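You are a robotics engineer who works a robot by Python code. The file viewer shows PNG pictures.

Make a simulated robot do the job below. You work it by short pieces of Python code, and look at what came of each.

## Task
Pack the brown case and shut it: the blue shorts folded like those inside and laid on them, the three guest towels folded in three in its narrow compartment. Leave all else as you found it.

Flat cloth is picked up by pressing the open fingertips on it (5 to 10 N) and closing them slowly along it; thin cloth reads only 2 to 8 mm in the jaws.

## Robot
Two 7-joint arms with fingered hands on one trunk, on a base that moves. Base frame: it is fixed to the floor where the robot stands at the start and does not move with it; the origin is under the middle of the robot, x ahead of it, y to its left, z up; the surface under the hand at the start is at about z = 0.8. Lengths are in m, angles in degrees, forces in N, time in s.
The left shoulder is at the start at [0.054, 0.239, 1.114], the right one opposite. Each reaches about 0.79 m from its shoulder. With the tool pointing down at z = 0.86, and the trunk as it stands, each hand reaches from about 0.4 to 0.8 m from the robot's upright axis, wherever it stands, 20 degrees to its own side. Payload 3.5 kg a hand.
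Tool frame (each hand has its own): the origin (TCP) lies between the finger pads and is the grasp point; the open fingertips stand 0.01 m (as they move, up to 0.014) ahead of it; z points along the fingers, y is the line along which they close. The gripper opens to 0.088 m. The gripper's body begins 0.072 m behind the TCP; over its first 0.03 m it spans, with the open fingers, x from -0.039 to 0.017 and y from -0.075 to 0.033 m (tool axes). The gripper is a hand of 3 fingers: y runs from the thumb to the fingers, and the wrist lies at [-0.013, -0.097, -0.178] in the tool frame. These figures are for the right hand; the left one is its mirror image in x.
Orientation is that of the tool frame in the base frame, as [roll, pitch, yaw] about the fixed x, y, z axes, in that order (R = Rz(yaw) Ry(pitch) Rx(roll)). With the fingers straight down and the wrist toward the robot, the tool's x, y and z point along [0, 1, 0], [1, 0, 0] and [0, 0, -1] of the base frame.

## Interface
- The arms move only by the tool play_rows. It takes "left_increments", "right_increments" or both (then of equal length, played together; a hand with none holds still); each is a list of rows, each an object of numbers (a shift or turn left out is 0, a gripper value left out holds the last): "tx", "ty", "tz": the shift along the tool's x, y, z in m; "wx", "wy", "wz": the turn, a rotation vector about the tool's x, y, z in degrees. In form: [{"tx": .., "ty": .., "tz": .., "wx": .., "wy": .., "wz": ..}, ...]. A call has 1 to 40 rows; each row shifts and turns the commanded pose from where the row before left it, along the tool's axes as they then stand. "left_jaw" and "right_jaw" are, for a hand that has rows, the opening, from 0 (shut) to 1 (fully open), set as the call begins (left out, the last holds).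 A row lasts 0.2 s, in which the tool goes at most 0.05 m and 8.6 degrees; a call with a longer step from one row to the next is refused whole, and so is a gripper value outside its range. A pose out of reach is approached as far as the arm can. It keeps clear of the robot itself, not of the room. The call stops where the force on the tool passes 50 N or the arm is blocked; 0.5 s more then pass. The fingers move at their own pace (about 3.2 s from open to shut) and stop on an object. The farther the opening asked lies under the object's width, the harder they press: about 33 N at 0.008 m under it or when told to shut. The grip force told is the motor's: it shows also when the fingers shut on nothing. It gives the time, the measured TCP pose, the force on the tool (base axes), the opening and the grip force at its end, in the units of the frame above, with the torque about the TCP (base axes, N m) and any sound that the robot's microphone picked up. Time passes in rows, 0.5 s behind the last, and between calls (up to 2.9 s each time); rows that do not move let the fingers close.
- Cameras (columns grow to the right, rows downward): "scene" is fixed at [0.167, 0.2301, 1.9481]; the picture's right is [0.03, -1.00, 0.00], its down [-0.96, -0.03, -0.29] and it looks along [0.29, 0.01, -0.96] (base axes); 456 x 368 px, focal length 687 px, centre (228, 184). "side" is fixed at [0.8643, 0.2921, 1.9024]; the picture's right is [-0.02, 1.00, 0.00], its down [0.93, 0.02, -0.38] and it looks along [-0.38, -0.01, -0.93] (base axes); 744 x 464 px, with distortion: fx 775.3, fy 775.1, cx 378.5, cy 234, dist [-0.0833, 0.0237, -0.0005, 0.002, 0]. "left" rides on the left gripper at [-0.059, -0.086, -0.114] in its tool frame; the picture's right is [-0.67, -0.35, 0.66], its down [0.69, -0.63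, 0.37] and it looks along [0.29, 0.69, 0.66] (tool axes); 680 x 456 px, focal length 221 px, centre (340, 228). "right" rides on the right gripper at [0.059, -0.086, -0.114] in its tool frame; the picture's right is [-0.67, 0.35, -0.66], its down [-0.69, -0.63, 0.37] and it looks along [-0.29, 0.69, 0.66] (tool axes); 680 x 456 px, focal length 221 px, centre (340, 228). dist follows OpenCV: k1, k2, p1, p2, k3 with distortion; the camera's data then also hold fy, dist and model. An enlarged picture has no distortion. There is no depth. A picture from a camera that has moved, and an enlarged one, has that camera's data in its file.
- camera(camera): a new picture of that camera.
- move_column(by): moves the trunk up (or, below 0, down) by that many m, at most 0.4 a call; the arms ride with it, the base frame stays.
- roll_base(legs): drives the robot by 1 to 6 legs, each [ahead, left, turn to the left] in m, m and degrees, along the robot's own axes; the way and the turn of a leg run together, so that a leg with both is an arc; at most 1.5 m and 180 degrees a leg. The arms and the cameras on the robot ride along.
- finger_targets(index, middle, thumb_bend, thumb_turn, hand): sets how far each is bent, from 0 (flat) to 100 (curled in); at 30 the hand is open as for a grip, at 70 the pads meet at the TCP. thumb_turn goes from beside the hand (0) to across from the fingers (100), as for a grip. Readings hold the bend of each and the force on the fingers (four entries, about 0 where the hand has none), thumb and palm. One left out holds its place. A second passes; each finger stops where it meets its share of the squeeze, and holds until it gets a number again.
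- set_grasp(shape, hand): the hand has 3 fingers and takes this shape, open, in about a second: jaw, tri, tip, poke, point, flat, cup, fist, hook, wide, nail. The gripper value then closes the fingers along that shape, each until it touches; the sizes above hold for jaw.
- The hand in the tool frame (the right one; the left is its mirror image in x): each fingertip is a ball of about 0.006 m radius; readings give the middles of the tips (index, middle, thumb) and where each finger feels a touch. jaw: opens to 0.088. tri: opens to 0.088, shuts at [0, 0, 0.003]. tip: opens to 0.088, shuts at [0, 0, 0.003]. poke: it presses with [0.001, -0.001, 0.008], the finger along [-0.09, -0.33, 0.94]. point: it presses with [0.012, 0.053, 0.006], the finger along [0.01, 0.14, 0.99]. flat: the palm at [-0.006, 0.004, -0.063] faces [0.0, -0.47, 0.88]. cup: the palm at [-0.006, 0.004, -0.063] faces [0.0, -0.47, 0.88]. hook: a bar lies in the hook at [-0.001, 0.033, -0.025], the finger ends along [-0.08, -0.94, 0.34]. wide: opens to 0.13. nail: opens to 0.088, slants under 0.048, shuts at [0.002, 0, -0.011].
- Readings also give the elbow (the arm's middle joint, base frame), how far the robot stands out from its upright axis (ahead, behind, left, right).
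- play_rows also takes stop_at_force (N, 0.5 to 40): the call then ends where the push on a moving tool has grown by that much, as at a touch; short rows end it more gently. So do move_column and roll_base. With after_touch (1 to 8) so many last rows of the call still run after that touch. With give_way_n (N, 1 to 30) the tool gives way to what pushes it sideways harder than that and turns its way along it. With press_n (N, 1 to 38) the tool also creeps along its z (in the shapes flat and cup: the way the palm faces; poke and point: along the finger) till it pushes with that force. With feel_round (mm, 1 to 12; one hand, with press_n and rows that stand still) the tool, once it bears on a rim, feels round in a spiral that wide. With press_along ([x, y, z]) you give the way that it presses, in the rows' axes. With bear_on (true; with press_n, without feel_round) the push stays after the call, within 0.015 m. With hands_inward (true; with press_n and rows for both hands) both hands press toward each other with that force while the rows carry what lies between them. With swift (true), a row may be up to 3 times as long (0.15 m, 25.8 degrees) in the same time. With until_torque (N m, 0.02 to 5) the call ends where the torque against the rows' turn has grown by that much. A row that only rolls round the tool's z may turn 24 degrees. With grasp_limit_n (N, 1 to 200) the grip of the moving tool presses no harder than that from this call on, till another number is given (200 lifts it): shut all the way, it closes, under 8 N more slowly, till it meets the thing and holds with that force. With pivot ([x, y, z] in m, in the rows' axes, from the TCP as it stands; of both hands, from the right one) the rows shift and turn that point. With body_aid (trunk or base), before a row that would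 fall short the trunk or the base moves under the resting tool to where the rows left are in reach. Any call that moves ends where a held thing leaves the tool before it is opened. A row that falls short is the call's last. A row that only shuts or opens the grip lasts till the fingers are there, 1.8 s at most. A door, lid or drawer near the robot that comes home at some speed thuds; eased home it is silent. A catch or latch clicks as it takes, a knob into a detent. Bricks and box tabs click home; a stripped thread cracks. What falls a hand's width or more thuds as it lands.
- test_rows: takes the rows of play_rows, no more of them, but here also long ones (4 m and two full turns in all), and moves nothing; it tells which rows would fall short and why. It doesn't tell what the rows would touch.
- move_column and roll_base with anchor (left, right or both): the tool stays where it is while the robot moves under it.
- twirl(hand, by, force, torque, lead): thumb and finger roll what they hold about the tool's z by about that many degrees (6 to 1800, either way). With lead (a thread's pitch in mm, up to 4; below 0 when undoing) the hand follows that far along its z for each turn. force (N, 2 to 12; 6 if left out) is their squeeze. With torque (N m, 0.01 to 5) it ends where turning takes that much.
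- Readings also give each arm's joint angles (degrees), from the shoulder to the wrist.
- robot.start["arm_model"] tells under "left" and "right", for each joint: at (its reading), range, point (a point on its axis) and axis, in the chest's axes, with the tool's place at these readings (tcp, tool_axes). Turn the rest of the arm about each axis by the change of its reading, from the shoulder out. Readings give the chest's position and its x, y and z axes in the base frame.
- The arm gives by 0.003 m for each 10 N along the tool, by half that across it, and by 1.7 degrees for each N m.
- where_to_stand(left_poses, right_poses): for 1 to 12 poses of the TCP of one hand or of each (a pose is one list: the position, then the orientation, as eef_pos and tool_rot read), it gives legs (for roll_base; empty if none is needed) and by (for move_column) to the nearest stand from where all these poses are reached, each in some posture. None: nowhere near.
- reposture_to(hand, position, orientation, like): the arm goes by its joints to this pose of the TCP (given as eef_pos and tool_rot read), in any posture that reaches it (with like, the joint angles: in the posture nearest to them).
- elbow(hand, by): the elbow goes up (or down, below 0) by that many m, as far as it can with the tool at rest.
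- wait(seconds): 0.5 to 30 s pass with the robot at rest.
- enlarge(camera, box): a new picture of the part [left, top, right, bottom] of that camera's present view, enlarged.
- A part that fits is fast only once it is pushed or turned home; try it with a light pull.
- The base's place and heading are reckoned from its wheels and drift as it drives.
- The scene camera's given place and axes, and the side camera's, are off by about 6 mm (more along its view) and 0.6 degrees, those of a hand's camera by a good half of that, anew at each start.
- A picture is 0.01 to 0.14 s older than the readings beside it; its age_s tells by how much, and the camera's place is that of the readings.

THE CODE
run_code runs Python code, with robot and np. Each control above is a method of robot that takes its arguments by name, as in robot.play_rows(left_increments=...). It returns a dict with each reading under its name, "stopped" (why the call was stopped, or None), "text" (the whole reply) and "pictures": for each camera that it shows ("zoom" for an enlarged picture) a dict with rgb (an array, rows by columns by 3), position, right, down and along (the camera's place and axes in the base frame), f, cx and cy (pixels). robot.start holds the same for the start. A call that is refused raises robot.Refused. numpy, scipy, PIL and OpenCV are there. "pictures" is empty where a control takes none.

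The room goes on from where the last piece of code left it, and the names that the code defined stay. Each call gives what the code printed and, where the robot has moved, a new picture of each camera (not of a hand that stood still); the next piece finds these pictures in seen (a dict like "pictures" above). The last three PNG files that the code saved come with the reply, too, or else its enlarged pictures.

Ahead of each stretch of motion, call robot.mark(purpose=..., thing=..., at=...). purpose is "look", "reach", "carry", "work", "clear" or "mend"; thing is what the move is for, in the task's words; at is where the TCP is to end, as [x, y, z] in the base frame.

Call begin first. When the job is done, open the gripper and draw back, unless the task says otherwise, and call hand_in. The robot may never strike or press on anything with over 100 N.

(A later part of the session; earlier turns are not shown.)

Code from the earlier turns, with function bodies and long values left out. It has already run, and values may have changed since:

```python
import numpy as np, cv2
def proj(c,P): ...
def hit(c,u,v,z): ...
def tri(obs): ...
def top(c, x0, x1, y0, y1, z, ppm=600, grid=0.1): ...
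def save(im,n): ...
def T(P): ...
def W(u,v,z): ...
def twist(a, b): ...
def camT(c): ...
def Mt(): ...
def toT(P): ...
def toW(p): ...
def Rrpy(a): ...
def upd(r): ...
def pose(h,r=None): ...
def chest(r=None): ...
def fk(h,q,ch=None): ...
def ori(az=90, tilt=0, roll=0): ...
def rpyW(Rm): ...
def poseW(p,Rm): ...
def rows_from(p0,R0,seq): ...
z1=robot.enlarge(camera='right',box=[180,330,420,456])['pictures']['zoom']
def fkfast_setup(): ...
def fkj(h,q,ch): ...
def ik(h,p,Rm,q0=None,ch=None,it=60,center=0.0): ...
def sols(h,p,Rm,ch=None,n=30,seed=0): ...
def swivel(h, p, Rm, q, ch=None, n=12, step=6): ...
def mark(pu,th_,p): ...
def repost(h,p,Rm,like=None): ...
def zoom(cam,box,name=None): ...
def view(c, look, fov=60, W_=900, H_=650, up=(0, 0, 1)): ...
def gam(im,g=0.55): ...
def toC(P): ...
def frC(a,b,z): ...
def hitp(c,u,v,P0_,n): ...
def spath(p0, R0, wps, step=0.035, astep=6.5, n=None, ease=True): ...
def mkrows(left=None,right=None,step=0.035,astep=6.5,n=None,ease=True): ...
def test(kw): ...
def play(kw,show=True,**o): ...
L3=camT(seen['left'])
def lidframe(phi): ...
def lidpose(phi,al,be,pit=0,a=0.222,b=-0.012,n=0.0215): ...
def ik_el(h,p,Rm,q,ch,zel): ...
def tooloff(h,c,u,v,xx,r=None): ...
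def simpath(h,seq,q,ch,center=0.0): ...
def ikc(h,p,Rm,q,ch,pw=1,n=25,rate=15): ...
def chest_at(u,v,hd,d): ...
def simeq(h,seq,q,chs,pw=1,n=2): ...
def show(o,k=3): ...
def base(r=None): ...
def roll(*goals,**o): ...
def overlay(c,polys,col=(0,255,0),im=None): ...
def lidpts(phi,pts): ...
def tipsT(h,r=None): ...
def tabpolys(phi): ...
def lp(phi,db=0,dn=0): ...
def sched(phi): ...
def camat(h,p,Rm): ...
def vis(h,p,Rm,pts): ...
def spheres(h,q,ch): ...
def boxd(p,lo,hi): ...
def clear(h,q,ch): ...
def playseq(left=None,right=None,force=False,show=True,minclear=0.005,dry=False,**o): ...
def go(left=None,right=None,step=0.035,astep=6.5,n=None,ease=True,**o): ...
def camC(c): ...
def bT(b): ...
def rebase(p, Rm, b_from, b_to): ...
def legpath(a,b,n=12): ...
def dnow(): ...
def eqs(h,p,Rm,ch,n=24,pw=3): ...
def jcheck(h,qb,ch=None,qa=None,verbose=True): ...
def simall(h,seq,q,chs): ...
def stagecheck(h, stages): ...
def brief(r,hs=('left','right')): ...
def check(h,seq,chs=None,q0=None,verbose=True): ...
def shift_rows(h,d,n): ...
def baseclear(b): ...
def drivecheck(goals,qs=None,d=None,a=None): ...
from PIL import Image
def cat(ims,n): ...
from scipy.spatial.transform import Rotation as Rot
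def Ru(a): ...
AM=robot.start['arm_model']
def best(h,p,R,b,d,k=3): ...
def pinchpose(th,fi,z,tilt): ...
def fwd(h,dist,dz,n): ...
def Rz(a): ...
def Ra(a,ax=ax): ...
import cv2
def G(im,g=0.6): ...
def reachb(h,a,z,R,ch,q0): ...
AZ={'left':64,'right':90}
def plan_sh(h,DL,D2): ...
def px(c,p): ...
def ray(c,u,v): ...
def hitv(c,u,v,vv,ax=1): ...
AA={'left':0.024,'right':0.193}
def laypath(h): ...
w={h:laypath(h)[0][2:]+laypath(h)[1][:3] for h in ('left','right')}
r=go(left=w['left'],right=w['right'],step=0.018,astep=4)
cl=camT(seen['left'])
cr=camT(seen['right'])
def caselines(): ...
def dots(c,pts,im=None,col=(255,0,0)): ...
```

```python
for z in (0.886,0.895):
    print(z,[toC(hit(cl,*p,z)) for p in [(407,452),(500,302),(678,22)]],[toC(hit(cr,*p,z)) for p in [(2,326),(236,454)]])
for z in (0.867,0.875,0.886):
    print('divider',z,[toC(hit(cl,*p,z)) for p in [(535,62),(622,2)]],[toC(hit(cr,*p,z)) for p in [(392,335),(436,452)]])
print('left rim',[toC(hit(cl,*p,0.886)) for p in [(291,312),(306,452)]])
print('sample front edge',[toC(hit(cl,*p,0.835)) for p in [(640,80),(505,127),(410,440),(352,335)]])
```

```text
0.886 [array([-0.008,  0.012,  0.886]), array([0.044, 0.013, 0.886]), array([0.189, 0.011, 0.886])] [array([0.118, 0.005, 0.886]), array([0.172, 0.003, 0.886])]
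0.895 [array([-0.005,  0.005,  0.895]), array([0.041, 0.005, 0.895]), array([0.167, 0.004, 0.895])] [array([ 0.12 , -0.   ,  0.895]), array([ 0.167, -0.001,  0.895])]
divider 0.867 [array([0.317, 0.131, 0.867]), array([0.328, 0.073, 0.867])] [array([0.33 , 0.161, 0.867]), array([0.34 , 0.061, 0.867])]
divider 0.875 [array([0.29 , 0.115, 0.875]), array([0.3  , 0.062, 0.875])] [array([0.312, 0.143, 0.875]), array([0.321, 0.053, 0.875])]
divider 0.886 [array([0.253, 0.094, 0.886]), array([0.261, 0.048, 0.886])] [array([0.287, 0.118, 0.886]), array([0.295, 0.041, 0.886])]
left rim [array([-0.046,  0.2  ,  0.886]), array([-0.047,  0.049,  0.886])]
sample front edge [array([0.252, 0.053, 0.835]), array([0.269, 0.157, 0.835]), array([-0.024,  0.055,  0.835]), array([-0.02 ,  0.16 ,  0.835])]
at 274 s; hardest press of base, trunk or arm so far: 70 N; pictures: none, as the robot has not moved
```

```python
def f(h,b,z,t,da=0): return (np.array(frC(AA[h]+da,b,z)),ori(AZ[h]-3,t))
mark('carry','blue shorts',f('right',0.07,0.866,13)[0])
r=go(left=[f('left',0.072,0.866,13)],right=[f('right',0.070,0.866,13)],step=0.015,astep=5)
mark('clear','blue shorts',f('right',0.05,0.96,13)[0])
z=[dict(tx=0.0)]*4
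r=play(dict(left_increments=z,right_increments=z),left_jaw=0.36,right_jaw=0.36)
r=go(left=[f('left',0.066,0.895,13),f('left',0.045,0.97,15)],right=[f('right',0.064,0.895,13),f('right',0.045,0.97,15)],step=0.025)
```

```text
CHECK left 5 (0.041, 'elbow-table', 1, 0) q [ 72.   9. -39.  72.  38. -83.  65.] elbz [0.91, 0.97, 0.94, 0.95] err [0.0, 0.0, 0.0, 0.0]
CHECK right 5 (0.044, 'flange-case', 4, 3) q [ 67.  58. -50.  87.  62. -58.  55.] elbz [0.94, 1.0, 1.02, 1.02] err [0.0, 0.0, 0.0, 0.0]
t 275.3 stopped: None | base [ 0.78 -0.22 76.9 ]
  left [1.002 0.405 0.866] z [ 0.11  0.2  -0.97] y [0.47 0.85 0.23] F [2.7 3.2 1.8] gap 0.0 grip 24.7 q [ 73.  10. -40.  72.  39. -83.  67.] elb [0.67 0.18 0.95]
  right [1.17  0.395 0.867] z [ 0.01  0.22 -0.97] y [0.05 0.97 0.22] F [-2.5  1.9  2.2] gap 0.0 grip 25.0 q [ 68.  59. -52.  87.  63. -57.  56.] elb [ 1.27 -0.01  1.02]
t 278.1 stopped: None | base [ 0.78 -0.22 76.8 ]
  left [1.003 0.405 0.865] z [ 0.11  0.2  -0.97] y [0.47 0.85 0.22] F [ 1.6  2.1 -1.6] gap 0.0336 grip 0.1 q [ 73.  10. -41.  72.  39. -82.  67.] elb [0.67 0.18 0.95]
  right [1.17  0.396 0.867] z [ 0.01  0.22 -0.98] y [0.05 0.97 0.22] F [-1.  -0.3  0.8] gap 0.033 grip 0.0 q [ 68.  59. -52.  87.  63. -57.  55.] elb [ 1.27 -0.01  1.02]
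CHECK left 5 (0.056, 'flange-case', 0, 1) q [  80.   12.  -36.   83.   50. -100.   74.] elbz [0.94, 1.03, 0.98, 0.99] err [0.0, 0.0, 0.0, 0.0]
CHECK right 5 (0.06, 'flange-case', 0, 0) q [ 74.  67. -47.  97.  73. -68.  60.] elbz [1.01, 1.06, 1.07, 1.07] err [0.0, 0.0, 0.0, 0.0]
t 279.5 stopped: None | base [ 0.78 -0.22 76.8 ]
  left [1.    0.379 0.969] z [ 0.13  0.22 -0.97] y [0.47 0.85 0.26] F [ 0.6 -0.2 -0.1] gap 0.0336 grip 0.1 q [  80.   12.  -37.   83.   50. -101.   75.] elb [0.67 0.2  0.99]
  right [1.17 0.37 0.97] z [ 0.01  0.26 -0.97] y [0.06 0.97 0.26] F [0.8 1.  0.8] gap 0.0328 grip 0.1 q [ 74.  68. -48.  97.  74. -68.  60.] elb [ 1.29 -0.03  1.07]
at 279 s; hardest press of base, trunk or arm so far: 70 N; pictures: scene, right, left, side
```

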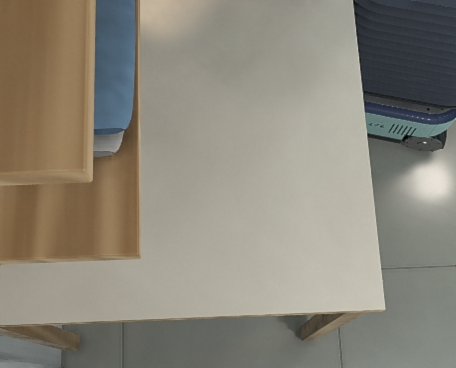

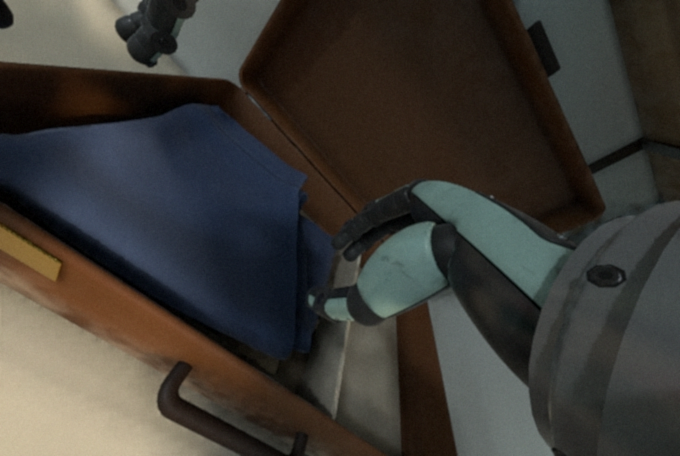

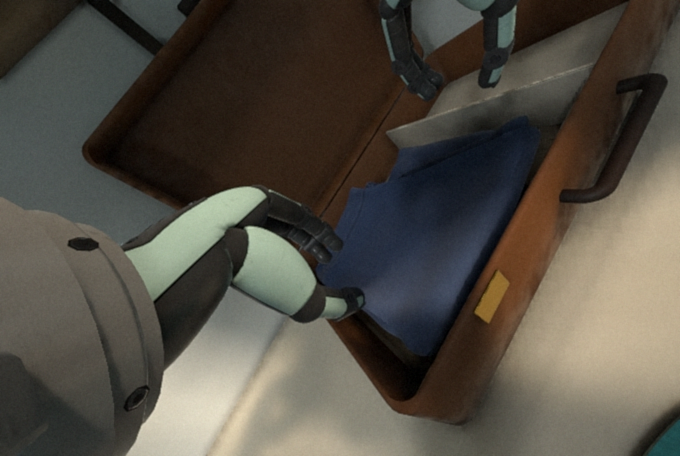

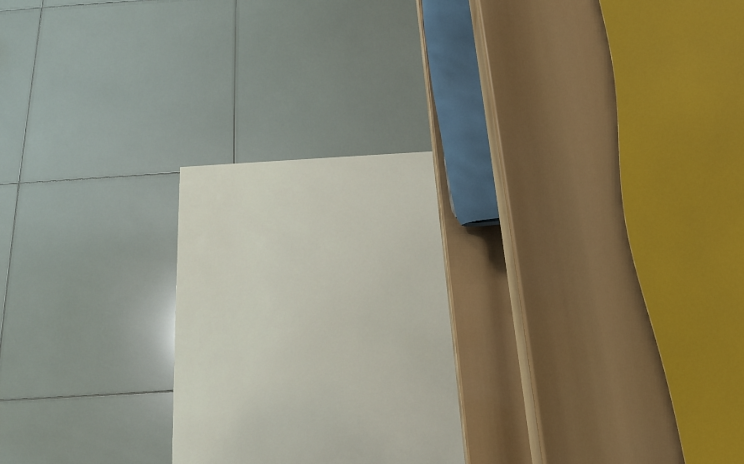

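```python
zr=zoom('right',[0,70,420,420],'zr.png');zl=zoom('left',[290,60,620,420],'zl.png')
SH_R,SH_L=zr,zl
cat([G(zl['rgb'],0.55),G(zr['rgb'],0.55)],'a.png')
cat([G(top(zl,0.9,1.5,0.28,0.7,0.858,ppm=1100,grid=0.05),0.55),G(top(zr,0.9,1.5,0.28,0.7,0.858,ppm=1100,grid=0.05),0.55)],'b.png')
```

```text
at 279 s; hardest press of base, trunk or arm so far: 70 N; pictures: zl.png, a.png, b.png
```

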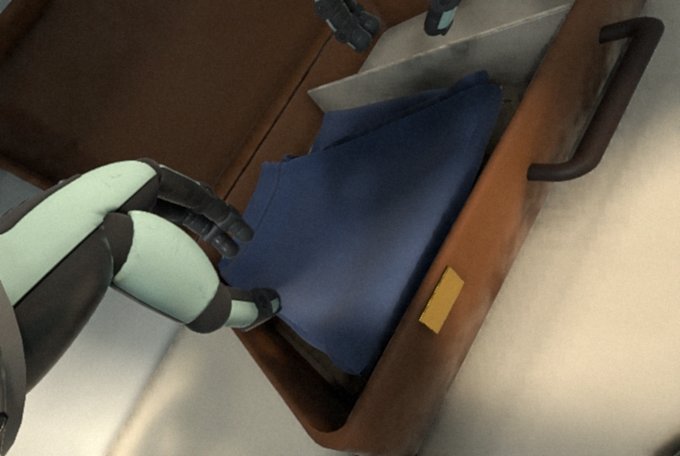

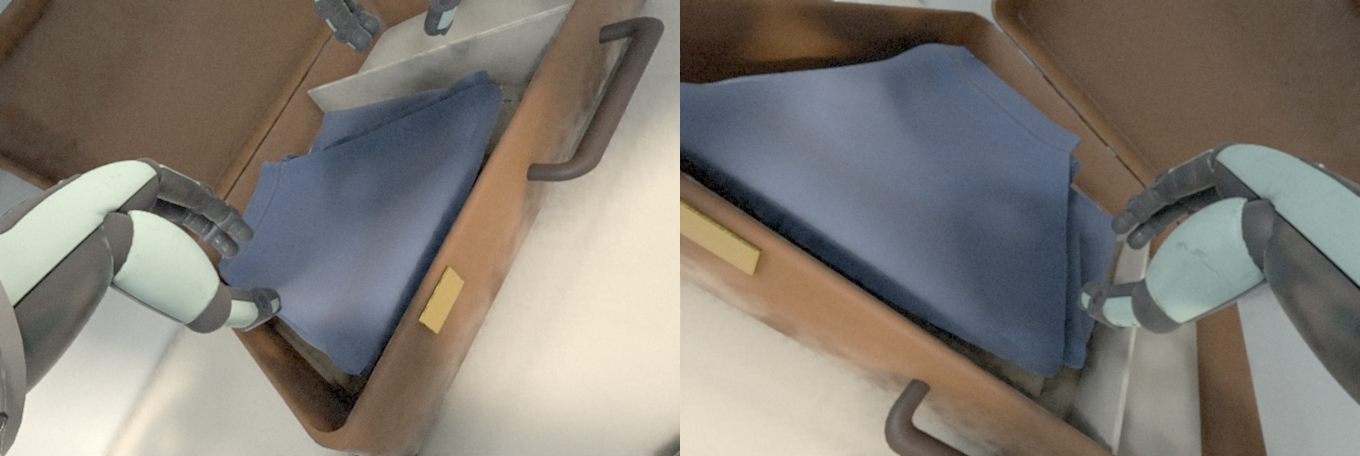

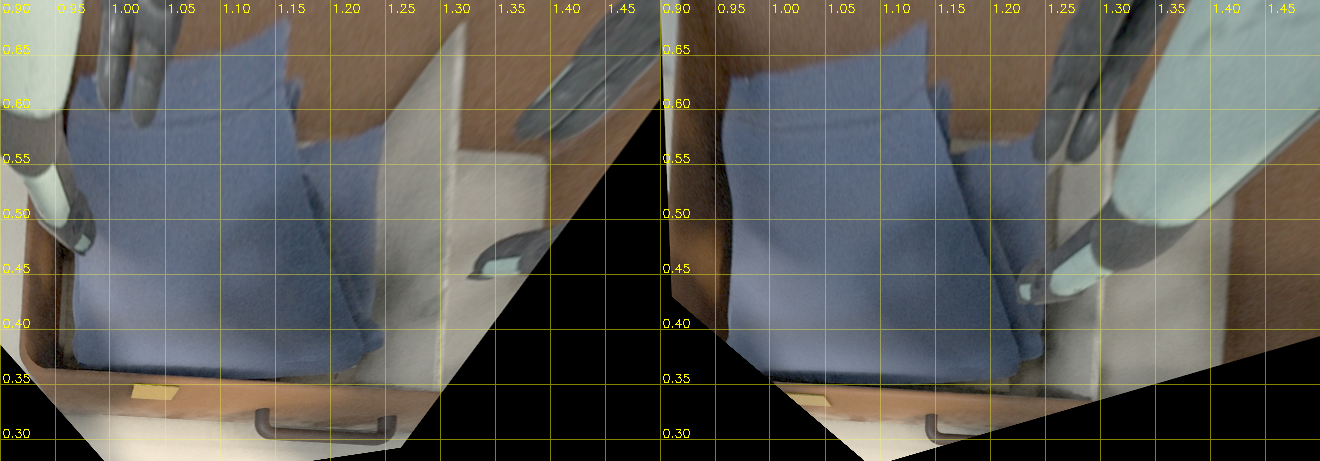

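```python
cands=[k for k,v in list(globals().items()) if isinstance(v,dict) and 'rgb' in v and 'position' in v]
out=[]
for nm,(uc,vc) in dict(pink=(0.71,0.15),teal=(1.0,0.15),grey=(1.25,0.15)).items():
    sc=[]
    for k in cands:
        c=globals()[k]
        P=np.array([(uc+du,vc+dv,0.82) for du in (-0.12,0,0.12) for dv in (-0.12,0,0.12)])
        q,z=proj(c,P);H,W_=c['rgb'].shape[:2]
        ok=(z>0)&(q[:,0]>0)&(q[:,0]<W_)&(q[:,1]>0)&(q[:,1]<H)
        el=np.degrees(np.arctan2(c['position'][2]-0.82,np.hypot(c['position'][0]-uc,c['position'][1]-vc)))
        if ok.mean()>0.3 and el>10: sc.append((round(ok.mean(),2),k,round(el)))
    print(nm,sorted(sc,reverse=True))
```

```text
pink [(np.float64(1.0), 'R9', 21), (np.float64(1.0), 'R11', 12), (np.float64(1.0), 'R10', 11), (np.float64(1.0), 'R0', 23), (np.float64(0.89), 'R13', 18), (np.float64(0.67), 'R14', 30), (np.float64(0.67), 'L3', 46), (np.float64(0.67), 'L0', 15), (np.float64(0.33), 'R15', 50), (np.float64(0.33), 'L6', 43)]
teal [(np.float64(1.0), 'R9', 15), (np.float64(1.0), 'R14', 18), (np.float64(1.0), 'R0', 17), (np.float64(0.89), 'L0', 11), (np.float64(0.33), 'z1', 54), (np.float64(0.33), 'R5', 17)]
grey [(np.float64(1.0), 'R9', 12), (np.float64(1.0), 'R14', 13), (np.float64(1.0), 'R0', 14), (np.float64(0.56), 'z1', 37), (np.float64(0.56), 'R6', 76), (np.float64(0.33), 'zb', 48), (np.float64(0.33), 'R3', 38), (np.float64(0.33), 'R2', 48), (np.float64(0.33), 'L14', 10)]
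at 279 s; hardest press of base, trunk or arm so far: 70 N; pictures: none, as the robot has not moved
```

```python
ims=[G(top(globals()[k],0.55,1.42,-0.03,0.33,0.815,ppm=800,grid=0.1),0.7) for k in ('L3','R15','R14','z1','R6','zb')]
g=np.vstack([np.hstack(ims[i*2:i*2+2]) for i in range(3)])
Image.fromarray(g).save('c.png')
cat([G(L3['rgb'],0.8),G(z1['rgb'],0.8)],'a.png')
```

```text
at 279 s; hardest press of base, trunk or arm so far: 70 N; pictures: c.png, a.png
```

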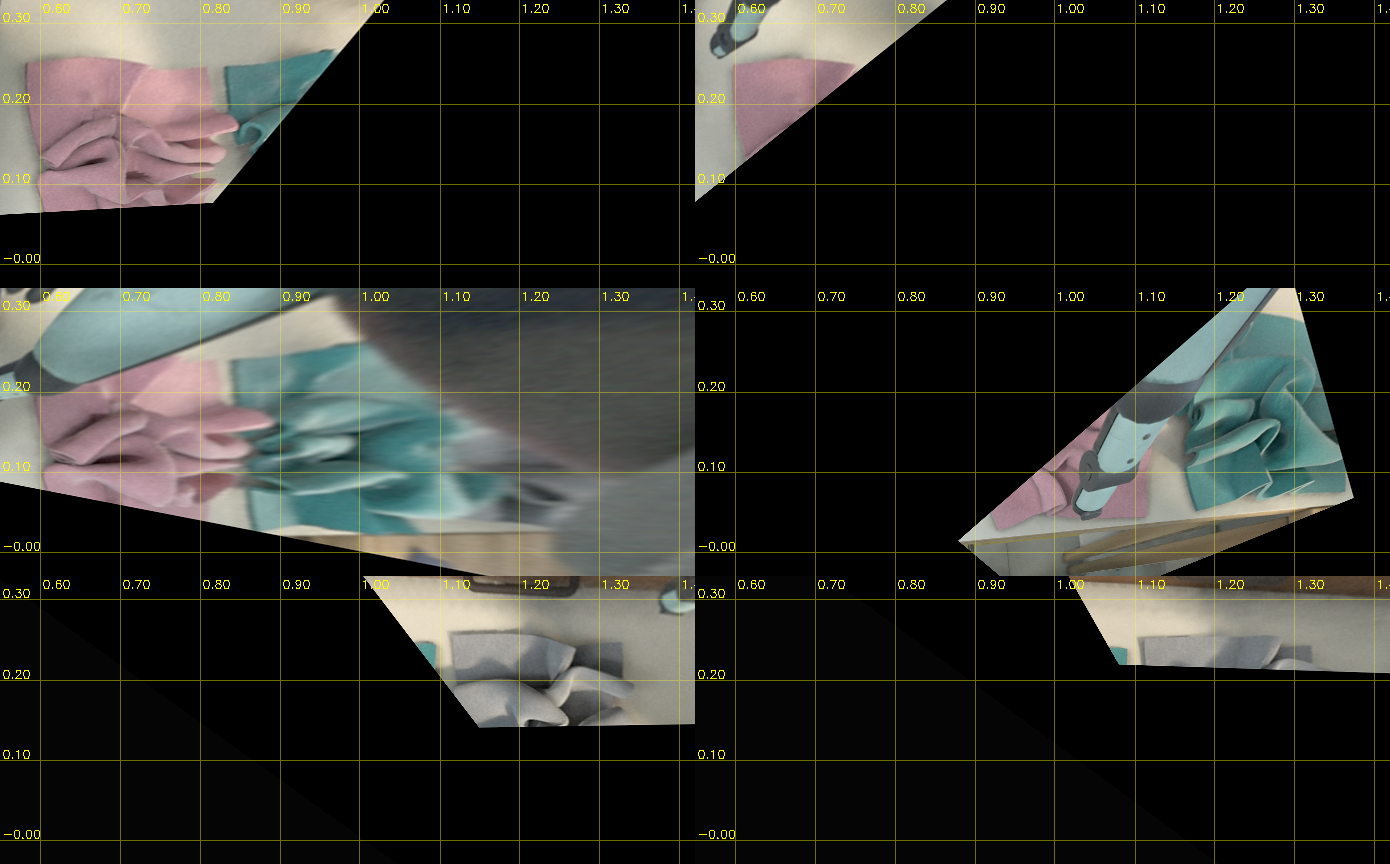

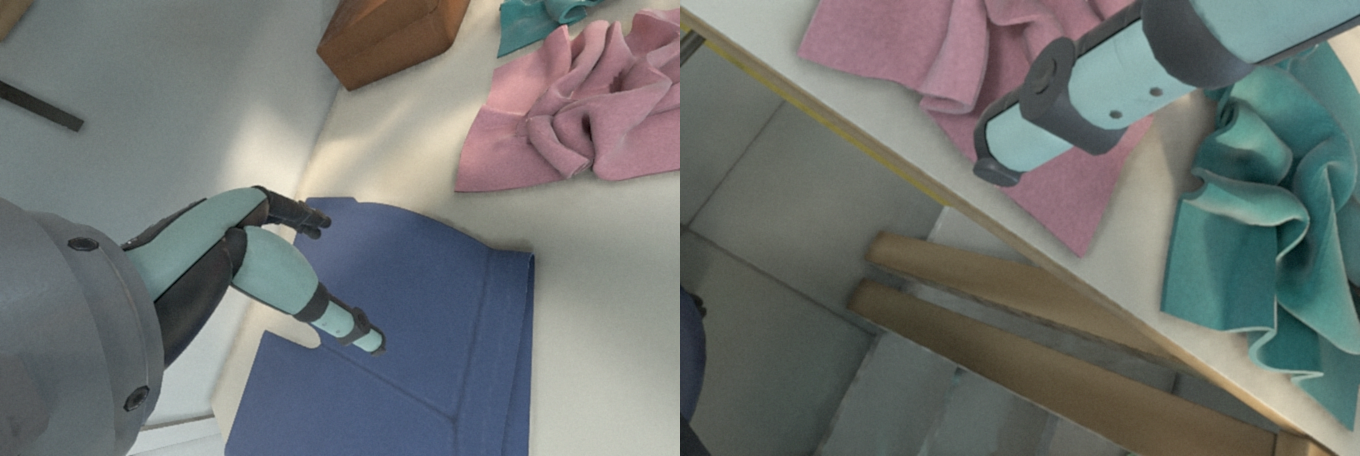

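```python
def Rv(t): return Rot.from_euler('y',-t,degrees=True).as_matrix()   # tilt fingers toward +u
print((Rv(30)@ori(0,0)).round(2),ori(0,30).round(2))
for hd in (0,15,30,45,60):
    print(hd,[(v0,round(baseclear((0.05,v0,hd)),3),round(baseclear((0.3,v0,hd)),3)) for v0 in (-0.26,-0.29,-0.32)])
print(drivecheck([(0.3,-0.3,30)]))
keys=[(0.58,1.27,70),(0.42,1.10,45),(0.25,0.93,10),(0.32,0.92,-10),(0.41,0.83,-35),(0.575,0.812,0),(0.47,0.93,20),(0.31,0.835,40)]
def nat(h,p,R,ch,seeds=([60.,35,-45,90,60,-85,70],[50.,20,-30,100,90,-100,40],[80.,20,-30,70,20,-60,70])):
    bestq=None
    for s in seeds:
        q,e,ea,pts=ik(h,np.array(p,float),R,q0=np.array(s),ch=ch,center=0.05)
        if e<0.002 and ea<1:
            c=clear(h,q,ch)[0];rg=np.array(AM[h]['range'],float);m=np.min(np.minimum(q-rg[:,0],rg[:,1]-q))
            if bestq is None or min(m,c*500)>bestq[0]: bestq=(min(m,c*500),q,c,m)
    return bestq
print(AM['right']['range'])
import time;t0=time.time()
for hd in (20,35,50):
  for u0 in (-0.05,0.05,0.15):
    ch=chest_at(u0,-0.29,hd,0.0);row=[]
    for h,vv,az in (('left',0.235,-5),('right',-0.015,30)):
        o=[nat(h,(u,vv,z),Rv(t)@ori(az,0),ch) for u,z,t in keys]
        row.append([None if x is None else int(x[0]) for x in o])
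    print(hd,u0,row)
print(time.time()-t0)
```

```text
[[ 0.    0.87  0.5 ]
 [ 1.    0.    0.  ]
 [ 0.    0.5  -0.87]] [[ 0.    0.87  0.5 ]
 [ 1.    0.    0.  ]
 [ 0.    0.5  -0.87]]
0 [(-0.26, np.float64(0.042), np.float64(0.085)), (-0.29, np.float64(0.072), np.float64(0.109)), (-0.32, np.float64(0.102), np.float64(0.135))]
15 [(-0.26, np.float64(0.034), np.float64(0.103)), (-0.29, np.float64(0.063), np.float64(0.13)), (-0.32, np.float64(0.092), np.float64(0.158))]
30 [(-0.26, np.float64(0.007), np.float64(0.132)), (-0.29, np.float64(0.035), np.float64(0.158)), (-0.32, np.float64(0.063), np.float64(0.184))]
45 [(-0.26, np.float64(-0.013), np.float64(0.138)), (-0.29, np.float64(0.017), np.float64(0.159)), (-0.32, np.float64(0.047), np.float64(0.18))]
60 [(-0.26, np.float64(-0.001), np.float64(0.117)), (-0.29, np.float64(0.028), np.float64(0.133)), (-0.32, np.float64(0.057), np.float64(0.152))]
DRIVE {'left': (0.098, 'elbow-table', array([ 0.3, -0.3, 30. ])), 'right': (0.161, 'flange-case', array([ 0.76, -0.23, 74.46]))} column 0.028 legs 0.053
0.098
[[-66.0, 170.0], [-23.0, 147.0], [-147.0, 147.0], [2.0, 144.0], [-164.0, 164.0], [-164.0, 164.0], [-172.0, 172.0]]
20 -0.05 [[23, 41, 28, 47, 32, None, 61, 17], [45, 26, 2, 30, 31, 27, 34, 13]]
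20 0.05 [[23, 29, 19, 31, 32, 25, 41, 17], [42, 3, None, 21, 30, 28, 25, 6]]
20 0.15 [[23, 19, 14, 20, 32, 25, 27, 18], [25, None, 2, 3, 26, 28, 7, None]]
35 -0.05 [[9, 55, 37, 62, None, None, 59, 17], [51, 23, 2, 26, 32, 28, 38, 13]]
35 0.05 [[23, 36, 25, 41, 32, None, 54, 17], [39, 9, 2, 5, 32, 28, 20, 12]]
35 0.15 [[23, 25, 19, 27, 32, 25, 36, 17], [26, None, None, 2, 32, 28, 7, 2]]
50 -0.05 [[None, 55, 51, 50, None, None, None, 17], [35, 11, 2, 17, 32, 28, 25, 13]]
50 0.05 [[23, 52, 35, 58, None, None, 58, 17], [24, 2, 4, 2, 28, 28, 14, 13]]
50 0.15 [[23, 36, 26, 40, 32, 25, 51, 17], [13, 2, None, 2, 20, 26, 6, 5]]
1.5979399681091309
at 279 s; hardest press of base, trunk or arm so far: 70 N; pictures: none, as the robot has not moved
```

```python
UB=0.76
keys=[(UB-0.01,1.27,70),(UB-0.16,1.10,45),(UB-0.335,0.925,10),(UB-0.27,0.91,-15),(UB-0.195,0.83,-35),(UB-0.025,0.812,0),(UB-0.14,0.93,20),(UB-0.29,0.835,35)]
res=[]
for hd in (0,10,20,30):
  for u0 in (0.06,0.11,0.16,0.21):
   for v0 in (-0.26,-0.30):
    for d in (-0.05,0.0,0.05):
      ch=chest_at(u0,v0,hd,d);row=[]
      for h,vv,az in (('left',0.235,-5),('right',-0.015,30)):
        o=[nat(h,(u,vv,z),Rv(t)@ori(az,0),ch) for u,z,t in keys]
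        if h=='right': o.append(nat(h,(UB-0.24,-0.008,0.808),ori(80,78),ch,seeds=([50.,27,-50,80,-64,-67,134],[35.,-1,2,81,-45,26,36],[30.,40,-30,110,-30,-40,90])))
        row.append([-9 if x is None else int(x[0]) for x in o])
      res.append((min(min(row[0]),min(row[1])),sum(min(x,25) for x in row[0]+row[1]),hd,u0,v0,d,row,round(baseclear((u0,v0,hd)),3)))
res.sort(key=lambda x:(-x[0],-x[1]))
for x in res[:14]: print(x)
```

```text
(3, 365, 20, 0.21, -0.26, 0.05, [[23, 28, 19, 35, 32, 25, 42, 22], [45, 18, 3, 27, 31, 28, 29, 13, 17]], np.float64(0.082))
(3, 350, 20, 0.21, -0.3, 0.05, [[23, 35, 27, 43, 32, 25, 49, 22], [38, 19, 3, 21, 24, 23, 23, 6, 11]], np.float64(0.12))
(3, 325, 30, 0.21, -0.3, -0.05, [[23, 35, 22, 38, 32, 25, 42, 22], [39, 5, 3, 11, 32, 28, 9, 5, 26]], np.float64(0.121))
(3, 324, 10, 0.21, -0.26, 0.05, [[23, 24, 15, 29, 32, 25, 35, 22], [34, 17, 3, 19, 19, 17, 20, 7, 13]], np.float64(0.067))
(3, 307, 20, 0.21, -0.26, -0.05, [[23, 23, 10, 26, 32, 25, 28, 16], [46, 3, 3, 17, 32, 28, 7, 5, 25]], np.float64(0.082))
(2, 378, 20, 0.11, -0.26, -0.05, [[23, 36, 19, 41, 32, 25, 45, 22], [52, 18, 2, 33, 32, 28, 33, 19, 26]], np.float64(0.048))
(2, 370, 10, 0.11, -0.26, -0.05, [[23, 32, 15, 36, 32, 25, 39, 21], [39, 28, 2, 27, 26, 24, 28, 13, 22]], np.float64(0.05))
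(2, 366, 20, 0.11, -0.3, -0.05, [[23, 44, 27, 48, 32, 9, 51, 22], [46, 23, 2, 33, 32, 28, 33, 15, 22]], np.float64(0.085))
(2, 357, 20, 0.16, -0.3, -0.05, [[23, 37, 22, 39, 32, 25, 43, 22], [45, 9, 2, 29, 32, 28, 25, 8, 21]], np.float64(0.103))
(2, 354, 30, 0.16, -0.3, -0.05, [[23, 42, 26, 47, 32, 19, 46, 22], [52, 13, 2, 23, 32, 28, 16, 11, 25]], np.float64(0.096))
(2, 347, 10, 0.16, -0.26, -0.05, [[23, 25, 11, 28, 32, 25, 32, 17], [39, 16, 2, 25, 27, 27, 24, 7, 22]], np.float64(0.058))
(2, 347, 30, 0.21, -0.26, 0.0, [[23, 30, 18, 36, 32, 25, 41, 22], [38, 11, 2, 16, 32, 28, 18, 14, 23]], np.float64(0.087))
(2, 345, 20, 0.16, -0.26, -0.05, [[23, 29, 14, 32, 32, 25, 36, 19], [52, 10, 2, 29, 32, 28, 16, 11, 26]], np.float64(0.065))
(2, 345, 30, 0.16, -0.26, -0.05, [[23, 35, 18, 40, 32, 25, 42, 22], [44, 8, 2, 18, 32, 28, 14, 15, 26]], np.float64(0.062))
at 279 s; hardest press of base, trunk or arm so far: 70 N; pictures: none, as the robot has not moved
```

```python
ch=chest_at(0.15,-0.27,20,0.0)
for az in (30,45,60,75,90):
    print('az',az)
    for u,z,t in keys:
        x=nat('right',(u,-0.015,z),Rv(t)@ori(az,0),ch)
        print('  ',round(u,2),z,t,None if x is None else (x[1].round(),round(x[2],3),round(x[3])))
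```

```text
az 30
   0.75 1.27 70 (array([106.,  26., -58.,  84.,  25., -98.,  76.]), np.float64(0.309), 49)
   0.6 1.1 45 (array([  81.,    2.,  -47.,  104.,   39., -144.,   94.]), np.float64(0.27), 20)
   0.42 0.925 10 None
   0.49 0.91 -15 (array([  77.,   10.,  -55.,  101.,   90., -129.,  127.]), np.float64(0.152), 33)
   0.56 0.83 -35 (array([  70.,   12.,  -49.,   76.,   89., -104.,   92.]), np.float64(0.066), 35)
   0.73 0.812 0 (array([ 74.,  12., -52.,  60.,  51., -80.,  71.]), np.float64(0.057), 35)
   0.62 0.93 20 (array([  72.,   10.,  -54.,   98.,   48., -124.,  102.]), np.float64(0.162), 33)
   0.47 0.835 35 (array([  49.,   -6.,  -75.,   98.,   13., -135.,  110.]), np.float64(0.041), 17)
az 45
   0.75 1.27 70 (array([107.,  29., -58.,  86.,  32., -90.,  58.]), np.float64(0.311), 52)
   0.6 1.1 45 (array([  90.,   13.,  -52.,  108.,   56., -136.,   89.]), np.float64(0.282), 28)
   0.42 0.925 10 (array([  67.,   -5.,  -60.,  113.,   79., -160.,  129.]), np.float64(0.164), 4)
   0.49 0.91 -15 (array([  75.,   14.,  -54.,  104.,   84., -115.,  105.]), np.float64(0.152), 37)
   0.56 0.83 -35 (array([ 68.,  15., -48.,  77.,  91., -94.,  73.]), np.float64(0.064), 38)
   0.73 0.812 0 (array([ 73.,  15., -52.,  61.,  58., -71.,  51.]), np.float64(0.058), 38)
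   0.62 0.93 20 (array([  74.,   16.,  -56.,  101.,   52., -111.,   86.]), np.float64(0.164), 39)
   0.47 0.835 35 (array([  54.,   -1.,  -76.,  103.,   20., -128.,   97.]), np.float64(0.05), 22)
az 60
   0.75 1.27 70 (array([108.,  31., -56.,  86.,  41., -84.,  39.]), np.float64(0.312), 54)
   0.6 1.1 45 (array([  89.,   15.,  -49.,  109.,   58., -127.,   70.]), np.float64(0.292), 35)
   0.42 0.925 10 (array([  75.,    4.,  -62.,  116.,   74., -134.,  107.]), np.float64(0.166), 27)
   0.49 0.91 -15 (array([  72.,   16.,  -52.,  104.,   83., -103.,   84.]), np.float64(0.15), 39)
   0.56 0.83 -35 (array([ 63.,  12., -41.,  75.,  92., -92.,  52.]), np.float64(0.061), 35)
   0.73 0.812 0 (array([ 74.,  16., -51.,  58.,  69., -65.,  27.]), np.float64(0.058), 39)
   0.62 0.93 20 (array([ 76.,  21., -56., 101.,  56., -99.,  68.]), np.float64(0.166), 43)
   0.47 0.835 35 (array([  59.,    3.,  -77.,  108.,   27., -121.,   84.]), np.float64(0.063), 26)
az 75
   0.75 1.27 70 (array([109.,  31., -53.,  83.,  51., -82.,  19.]), np.float64(0.311), 54)
   0.6 1.1 45 (array([  89.,   16.,  -45.,  108.,   65., -121.,   52.]), np.float64(0.307), 36)
   0.42 0.925 10 (array([  77.,    9.,  -62.,  117.,   73., -117.,   86.]), np.float64(0.167), 27)
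   0.49 0.91 -15 (array([ 71.,  18., -51., 103.,  87., -92.,  62.]), np.float64(0.149), 41)
   0.56 0.83 -35 (array([ 65.,  15., -45.,  71., 104., -84.,  30.]), np.float64(0.057), 38)
   0.73 0.812 0 (array([ 77.,  16., -53.,  50.,  86., -62.,   2.]), np.float64(0.058), 39)
   0.62 0.93 20 (array([ 77.,  24., -56.,  99.,  64., -90.,  48.]), np.float64(0.168), 45)
   0.47 0.835 35 (array([  64.,    7.,  -76.,  110.,   35., -112.,   71.]), np.float64(0.066), 30)
az 90
   0.75 1.27 70 (array([111.,  30., -50.,  78.,  63., -84.,  -0.]), np.float64(0.309), 53)
   0.6 1.1 45 (array([  91.,   19.,  -44.,  105.,   75., -117.,   37.]), np.float64(0.321), 39)
   0.42 0.925 10 (array([  70.,    7.,  -55.,  115.,   76., -114.,   62.]), np.float64(0.168), 29)
   0.49 0.91 -15 (array([ 72.,  20., -51.,  99.,  95., -85.,  40.]), np.float64(0.147), 43)
   0.56 0.83 -35 (array([ 68.,  16., -48.,  63., 118., -81.,   8.]), np.float64(0.053), 39)
   0.73 0.812 0 (array([ 81.,  13., -54.,  37., 104., -65., -24.]), np.float64(0.058), 35)
   0.62 0.93 20 (array([ 80.,  26., -56.,  96.,  74., -83.,  29.]), np.float64(0.17), 48)
   0.47 0.835 35 (array([  68.,   10.,  -76.,  111.,   44., -104.,   56.]), np.float64(0.069), 33)
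at 279 s; hardest press of base, trunk or arm so far: 70 N; pictures: none, as the robot has not moved
```

```python
BP=(0.69,-0.43,90)
print(drivecheck([BP]))
pl0=np.array([0.60,0.04,0.93]);pr0=np.array([0.81,0.04,0.93])
stagecheck('left',[('ride',BP),('rows',[(pl0,ori(75,0))]),('rows',[(pl0+[0.01,0.02,-0.118],ori(75,0))])])
stagecheck('right',[('ride',BP),('rows',[(pr0,ori(140,0))]),('rows',[(pr0+[-0.02,0.02,-0.118],ori(140,0))])])
mark('reach','pink guest towel',pr0)
r=roll(BP)
```

```text
DRIVE {'left': (0.098, 'elbow-table', array([ 0.7 , -0.39, 87.36])), 'right': (0.153, 'flange-case', array([ 0.77, -0.23, 77.46]))} column 0.025 legs 0.043
0.098
[8, 16, 20] CHECK left 20 (0.051, 'palm-table', 19, 3) q [  56.   42.  -49.  120.   63. -103.   90.] elbz [0.81, 0.99, 0.84, 0.93] err [0.007, 0.0, 0.0, 0.0]
[8, 16, 20] CHECK right 20 (0.051, 'palm-table', 19, 3) q [ 62.  58. -57. 116.  77. -65.  39.] elbz [0.98, 1.0, 1.0, 1.0] err [0.0, 0.0, 0.0, 0.0]
t 281.6 stopped: None | base [ 0.692 -0.436 90.   ]
  left [0.766 0.198 0.971] z [ 0.07  0.25 -0.97] y [0.26 0.93 0.26] F [ 1.6  2.2 -1.1] gap 0.0336 grip 0.1 q [  80.   12.  -37.   83.   50. -101.   75.] elb [ 0.49 -0.05  0.99]
  right [0.934 0.228 0.971] z [-0.05  0.26 -0.97] y [-0.17  0.95  0.26] F [-0.2  1.   0.3] gap 0.0328 grip 0.1 q [ 74.  68. -48.  98.  73. -68.  60.] elb [ 1.15 -0.13  1.07]
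at 282 s; hardest press of base, trunk or arm so far: 70 N; pictures: scene, right, left, side
```

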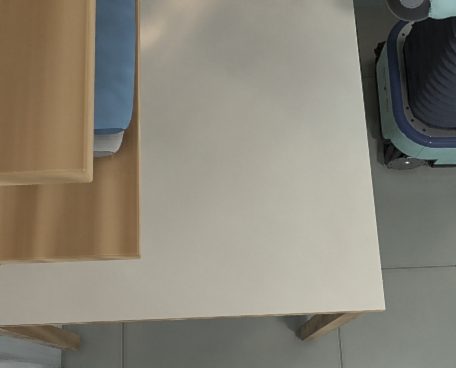

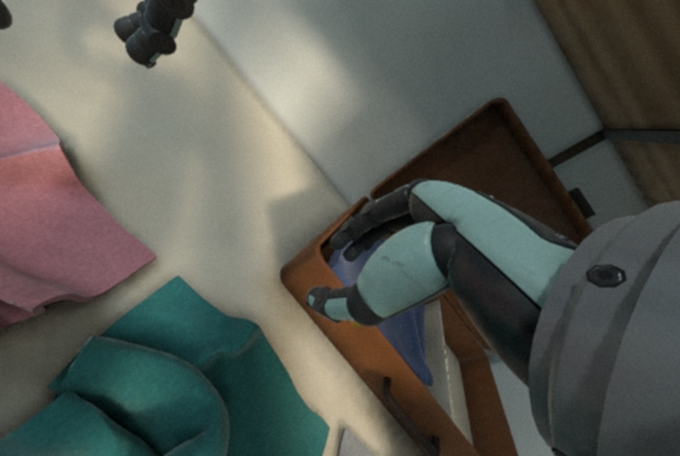

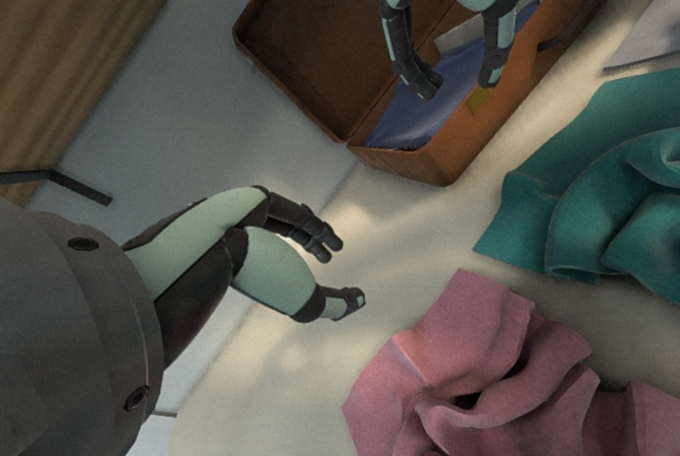

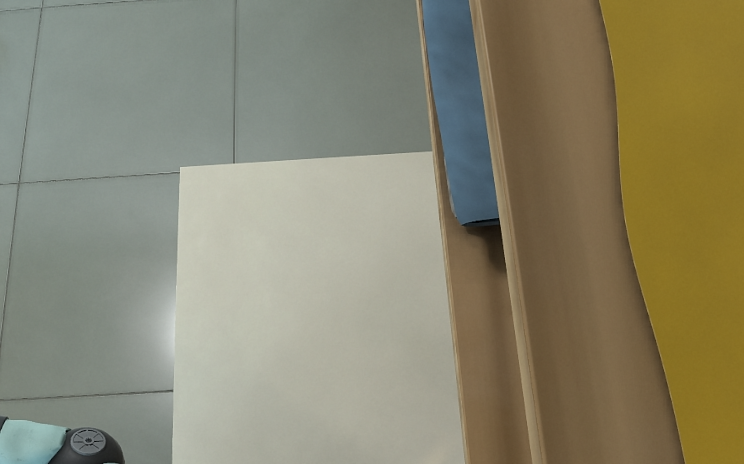

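```python
TL1=camT(seen['left']);TR1=camT(seen['right'])
r=go(left=[(pl0,ori(75,0))],right=[(pr0,ori(135,0))],left_jaw=0.5,right_jaw=0.5,minclear=-0.01)
```

```text
CHECK left 8 (0.061, 'elbow-table', 4, 2) q [  65.   44.  -37.  128.   91. -127.  103.] elbz [1.08, 1.11, 0.92, 0.98] err [0.0, 0.0, 0.0, 0.0]
CHECK right 8 (0.169, 'palm-table', 7, 3) q [ 76.  69. -53. 125.  94. -75.  52.] elbz [1.06, 1.08, 1.07, 1.08] err [0.0, 0.0, 0.0, 0.0]
t 283.8 stopped: None | base [ 0.692 -0.436 90.   ]
  left [0.599 0.042 0.929] z [-0. -0. -1.] y [ 0.26  0.97 -0.  ] F [-0.   2.3  0.8] gap 0.0437 grip 0.1 q [  60.   36.  -30.  128.   94. -139.  104.] elb [ 0.33 -0.1   0.94]
  right [0.81  0.041 0.929] z [-0. -0. -1.] y [-0.71  0.71 -0.  ] F [1.  0.2 1.7] gap 0.043 grip 0.0 q [ 75.  69. -52. 126.  94. -75.  52.] elb [ 1.15 -0.13  1.08]
at 284 s; hardest press of base, trunk or arm so far: 70 N; pictures: scene, right, left, side
```

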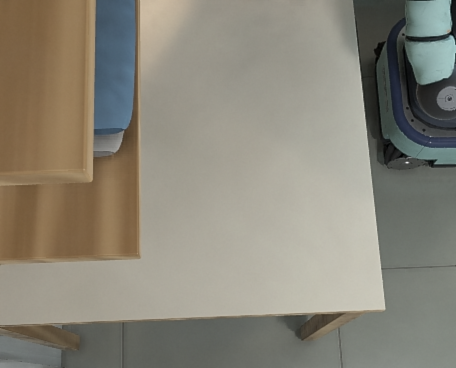

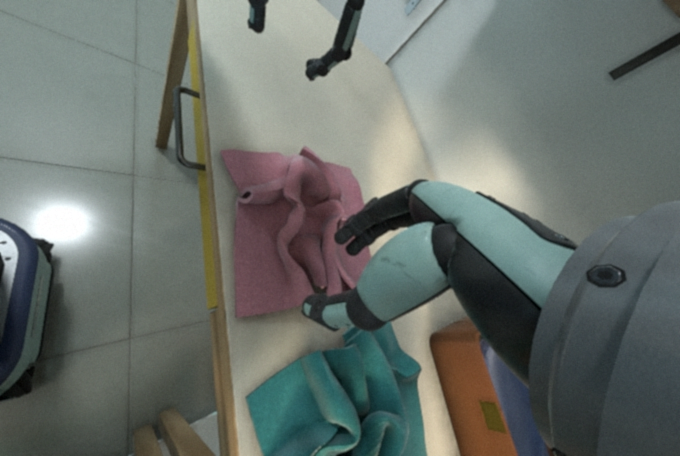

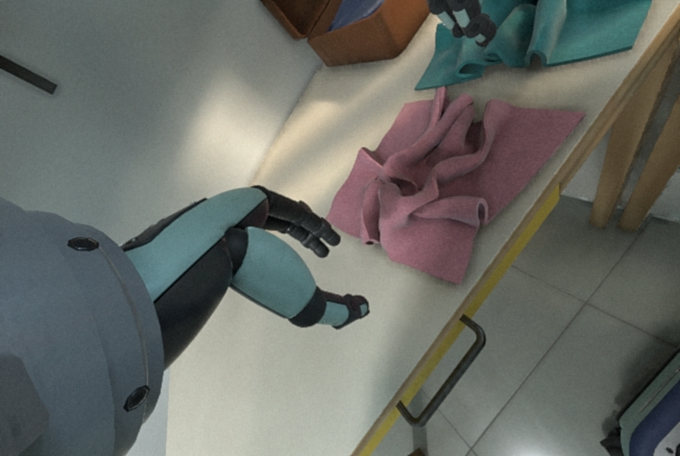

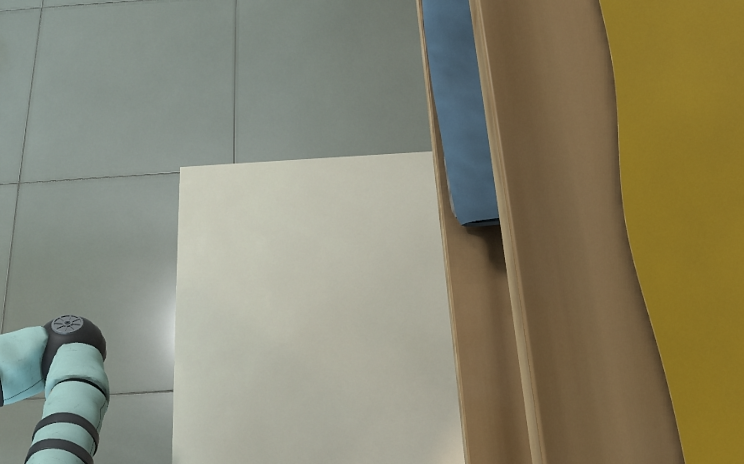

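```python
TL2=camT(seen['left']);TR2=camT(seen['right'])
ims=[G(top(c,0.55,1.0,-0.05,0.3,0.806,ppm=1500,grid=0.05),0.8) for c in (TL2,TR2,TL1,TR1)]
Image.fromarray(np.vstack([np.hstack(ims[:2]),np.hstack(ims[2:])])).save('c.png')
```

```text
at 284 s; hardest press of base, trunk or arm so far: 70 N; pictures: c.png
```

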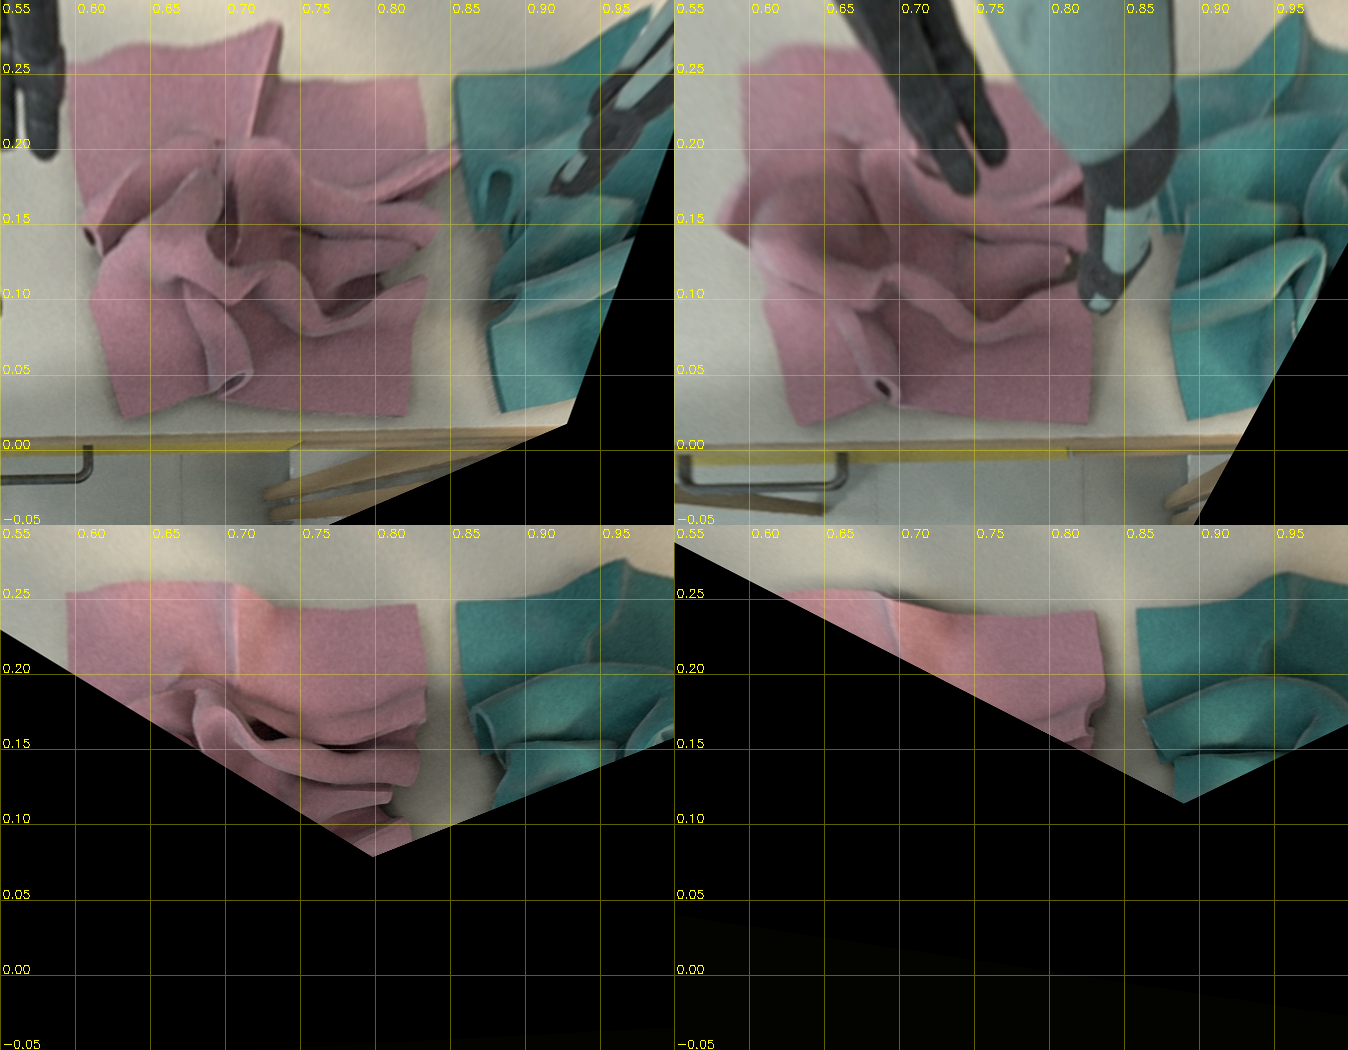

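```python
def pinch2(PL,azl,PR,azr,thing,jaw=0.48,press=7,z0=0.819,tilt=2,minclear=-0.01,via=None):
    """go down on both spots, press, close"""
    kw={}
    if PL is not None:
        a=np.array([PL[0],PL[1],z0]);kw['left']=(via['left'] if via else [])+[(a+[0,0,0.03],ori(azl,tilt)),(a,ori(azl,tilt))];kw['left_jaw']=jaw
    if PR is not None:
        b=np.array([PR[0],PR[1],z0]);kw['right']=(via['right'] if via else [])+[(b+[0,0,0.03],ori(azr,tilt)),(b,ori(azr,tilt))];kw['right_jaw']=jaw
    mark('reach',thing,b if PR is not None else a)
    go(minclear=minclear,step=0.03,**kw)
    hs=[h for h in ('left','right') if h in kw]
    r=play({h+'_increments':[dict(tz=0.002)]*2+[dict(tx=0.0)]*5 for h in hs},press_n=press)
    print([np.round(tipsT(h),3).tolist() for h in hs])
    return hs
def shut(hs,press=7,n=11):
    r=play({h+'_increments':[dict(tx=0.0)]*n for h in hs},press_n=press,**{h+'_jaw':0.0 for h in hs})
    print([np.round(tipsT(h),3).tolist() for h in hs]);return r
hs=pinch2((0.648,0.056),88,(0.793,0.045),140,'pink guest towel')
```

```text
CHECK left 5 (0.057, 'palm-table', 4, 0) q [  57.   30.  -50.  117.   62. -124.  111.] elbz [0.86, 0.98, 0.88, 0.9] err [0.0, 0.0, 0.0, 0.0]
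CHECK right 5 (0.057, 'palm-table', 4, 0) q [ 61.  60. -56. 120.  74. -64.  42.] elbz [0.98, 1.0, 1.0, 1.0] err [0.0, 0.0, 0.0, 0.0]
t 285.3 stopped: None | base [ 0.692 -0.436 90.   ]
  left [0.648 0.055 0.819] z [ 0.    0.03 -1.  ] y [0.03 1.   0.03] F [ 0.3  1.  -0.3] gap 0.0426 grip 0.1 q [  53.   26.  -46.  118.   61. -128.  109.] elb [ 0.38 -0.13  0.89]
  right [0.793 0.045 0.82 ] z [-0.02  0.02 -1.  ] y [-0.76  0.64  0.03] F [-0.7  0.6  4.5] gap 0.042 grip 0.1 q [ 61.  60. -56. 121.  74. -64.  42.] elb [ 1.14 -0.14  1.  ]
t 287.2 stopped: None | base [ 0.692 -0.436 90.   ]
  left [0.648 0.055 0.813] z [ 0.    0.03 -1.  ] y [0.03 1.   0.03] F [-1.   1.5  7. ] gap 0.042 grip 0.0 q [  53.   27.  -47.  117.   59. -126.  108.] elb [ 0.38 -0.13  0.88]
  right [0.794 0.045 0.816] z [-0.02  0.03 -1.  ] y [-0.76  0.64  0.03] F [0.7 0.9 6.5] gap 0.0418 grip 0.1 q [ 60.  60. -56. 120.  73. -64.  42.] elb [ 1.14 -0.14  1.  ]
[[[0.654, 0.082, 0.811], [0.641, 0.082, 0.81], [0.649, 0.027, 0.809]], [[0.77, 0.058, 0.814], [0.779, 0.069, 0.814], [0.814, 0.027, 0.813]]]
at 287 s; hardest press of base, trunk or arm so far: 70 N; pictures: scene, right, left, side
```

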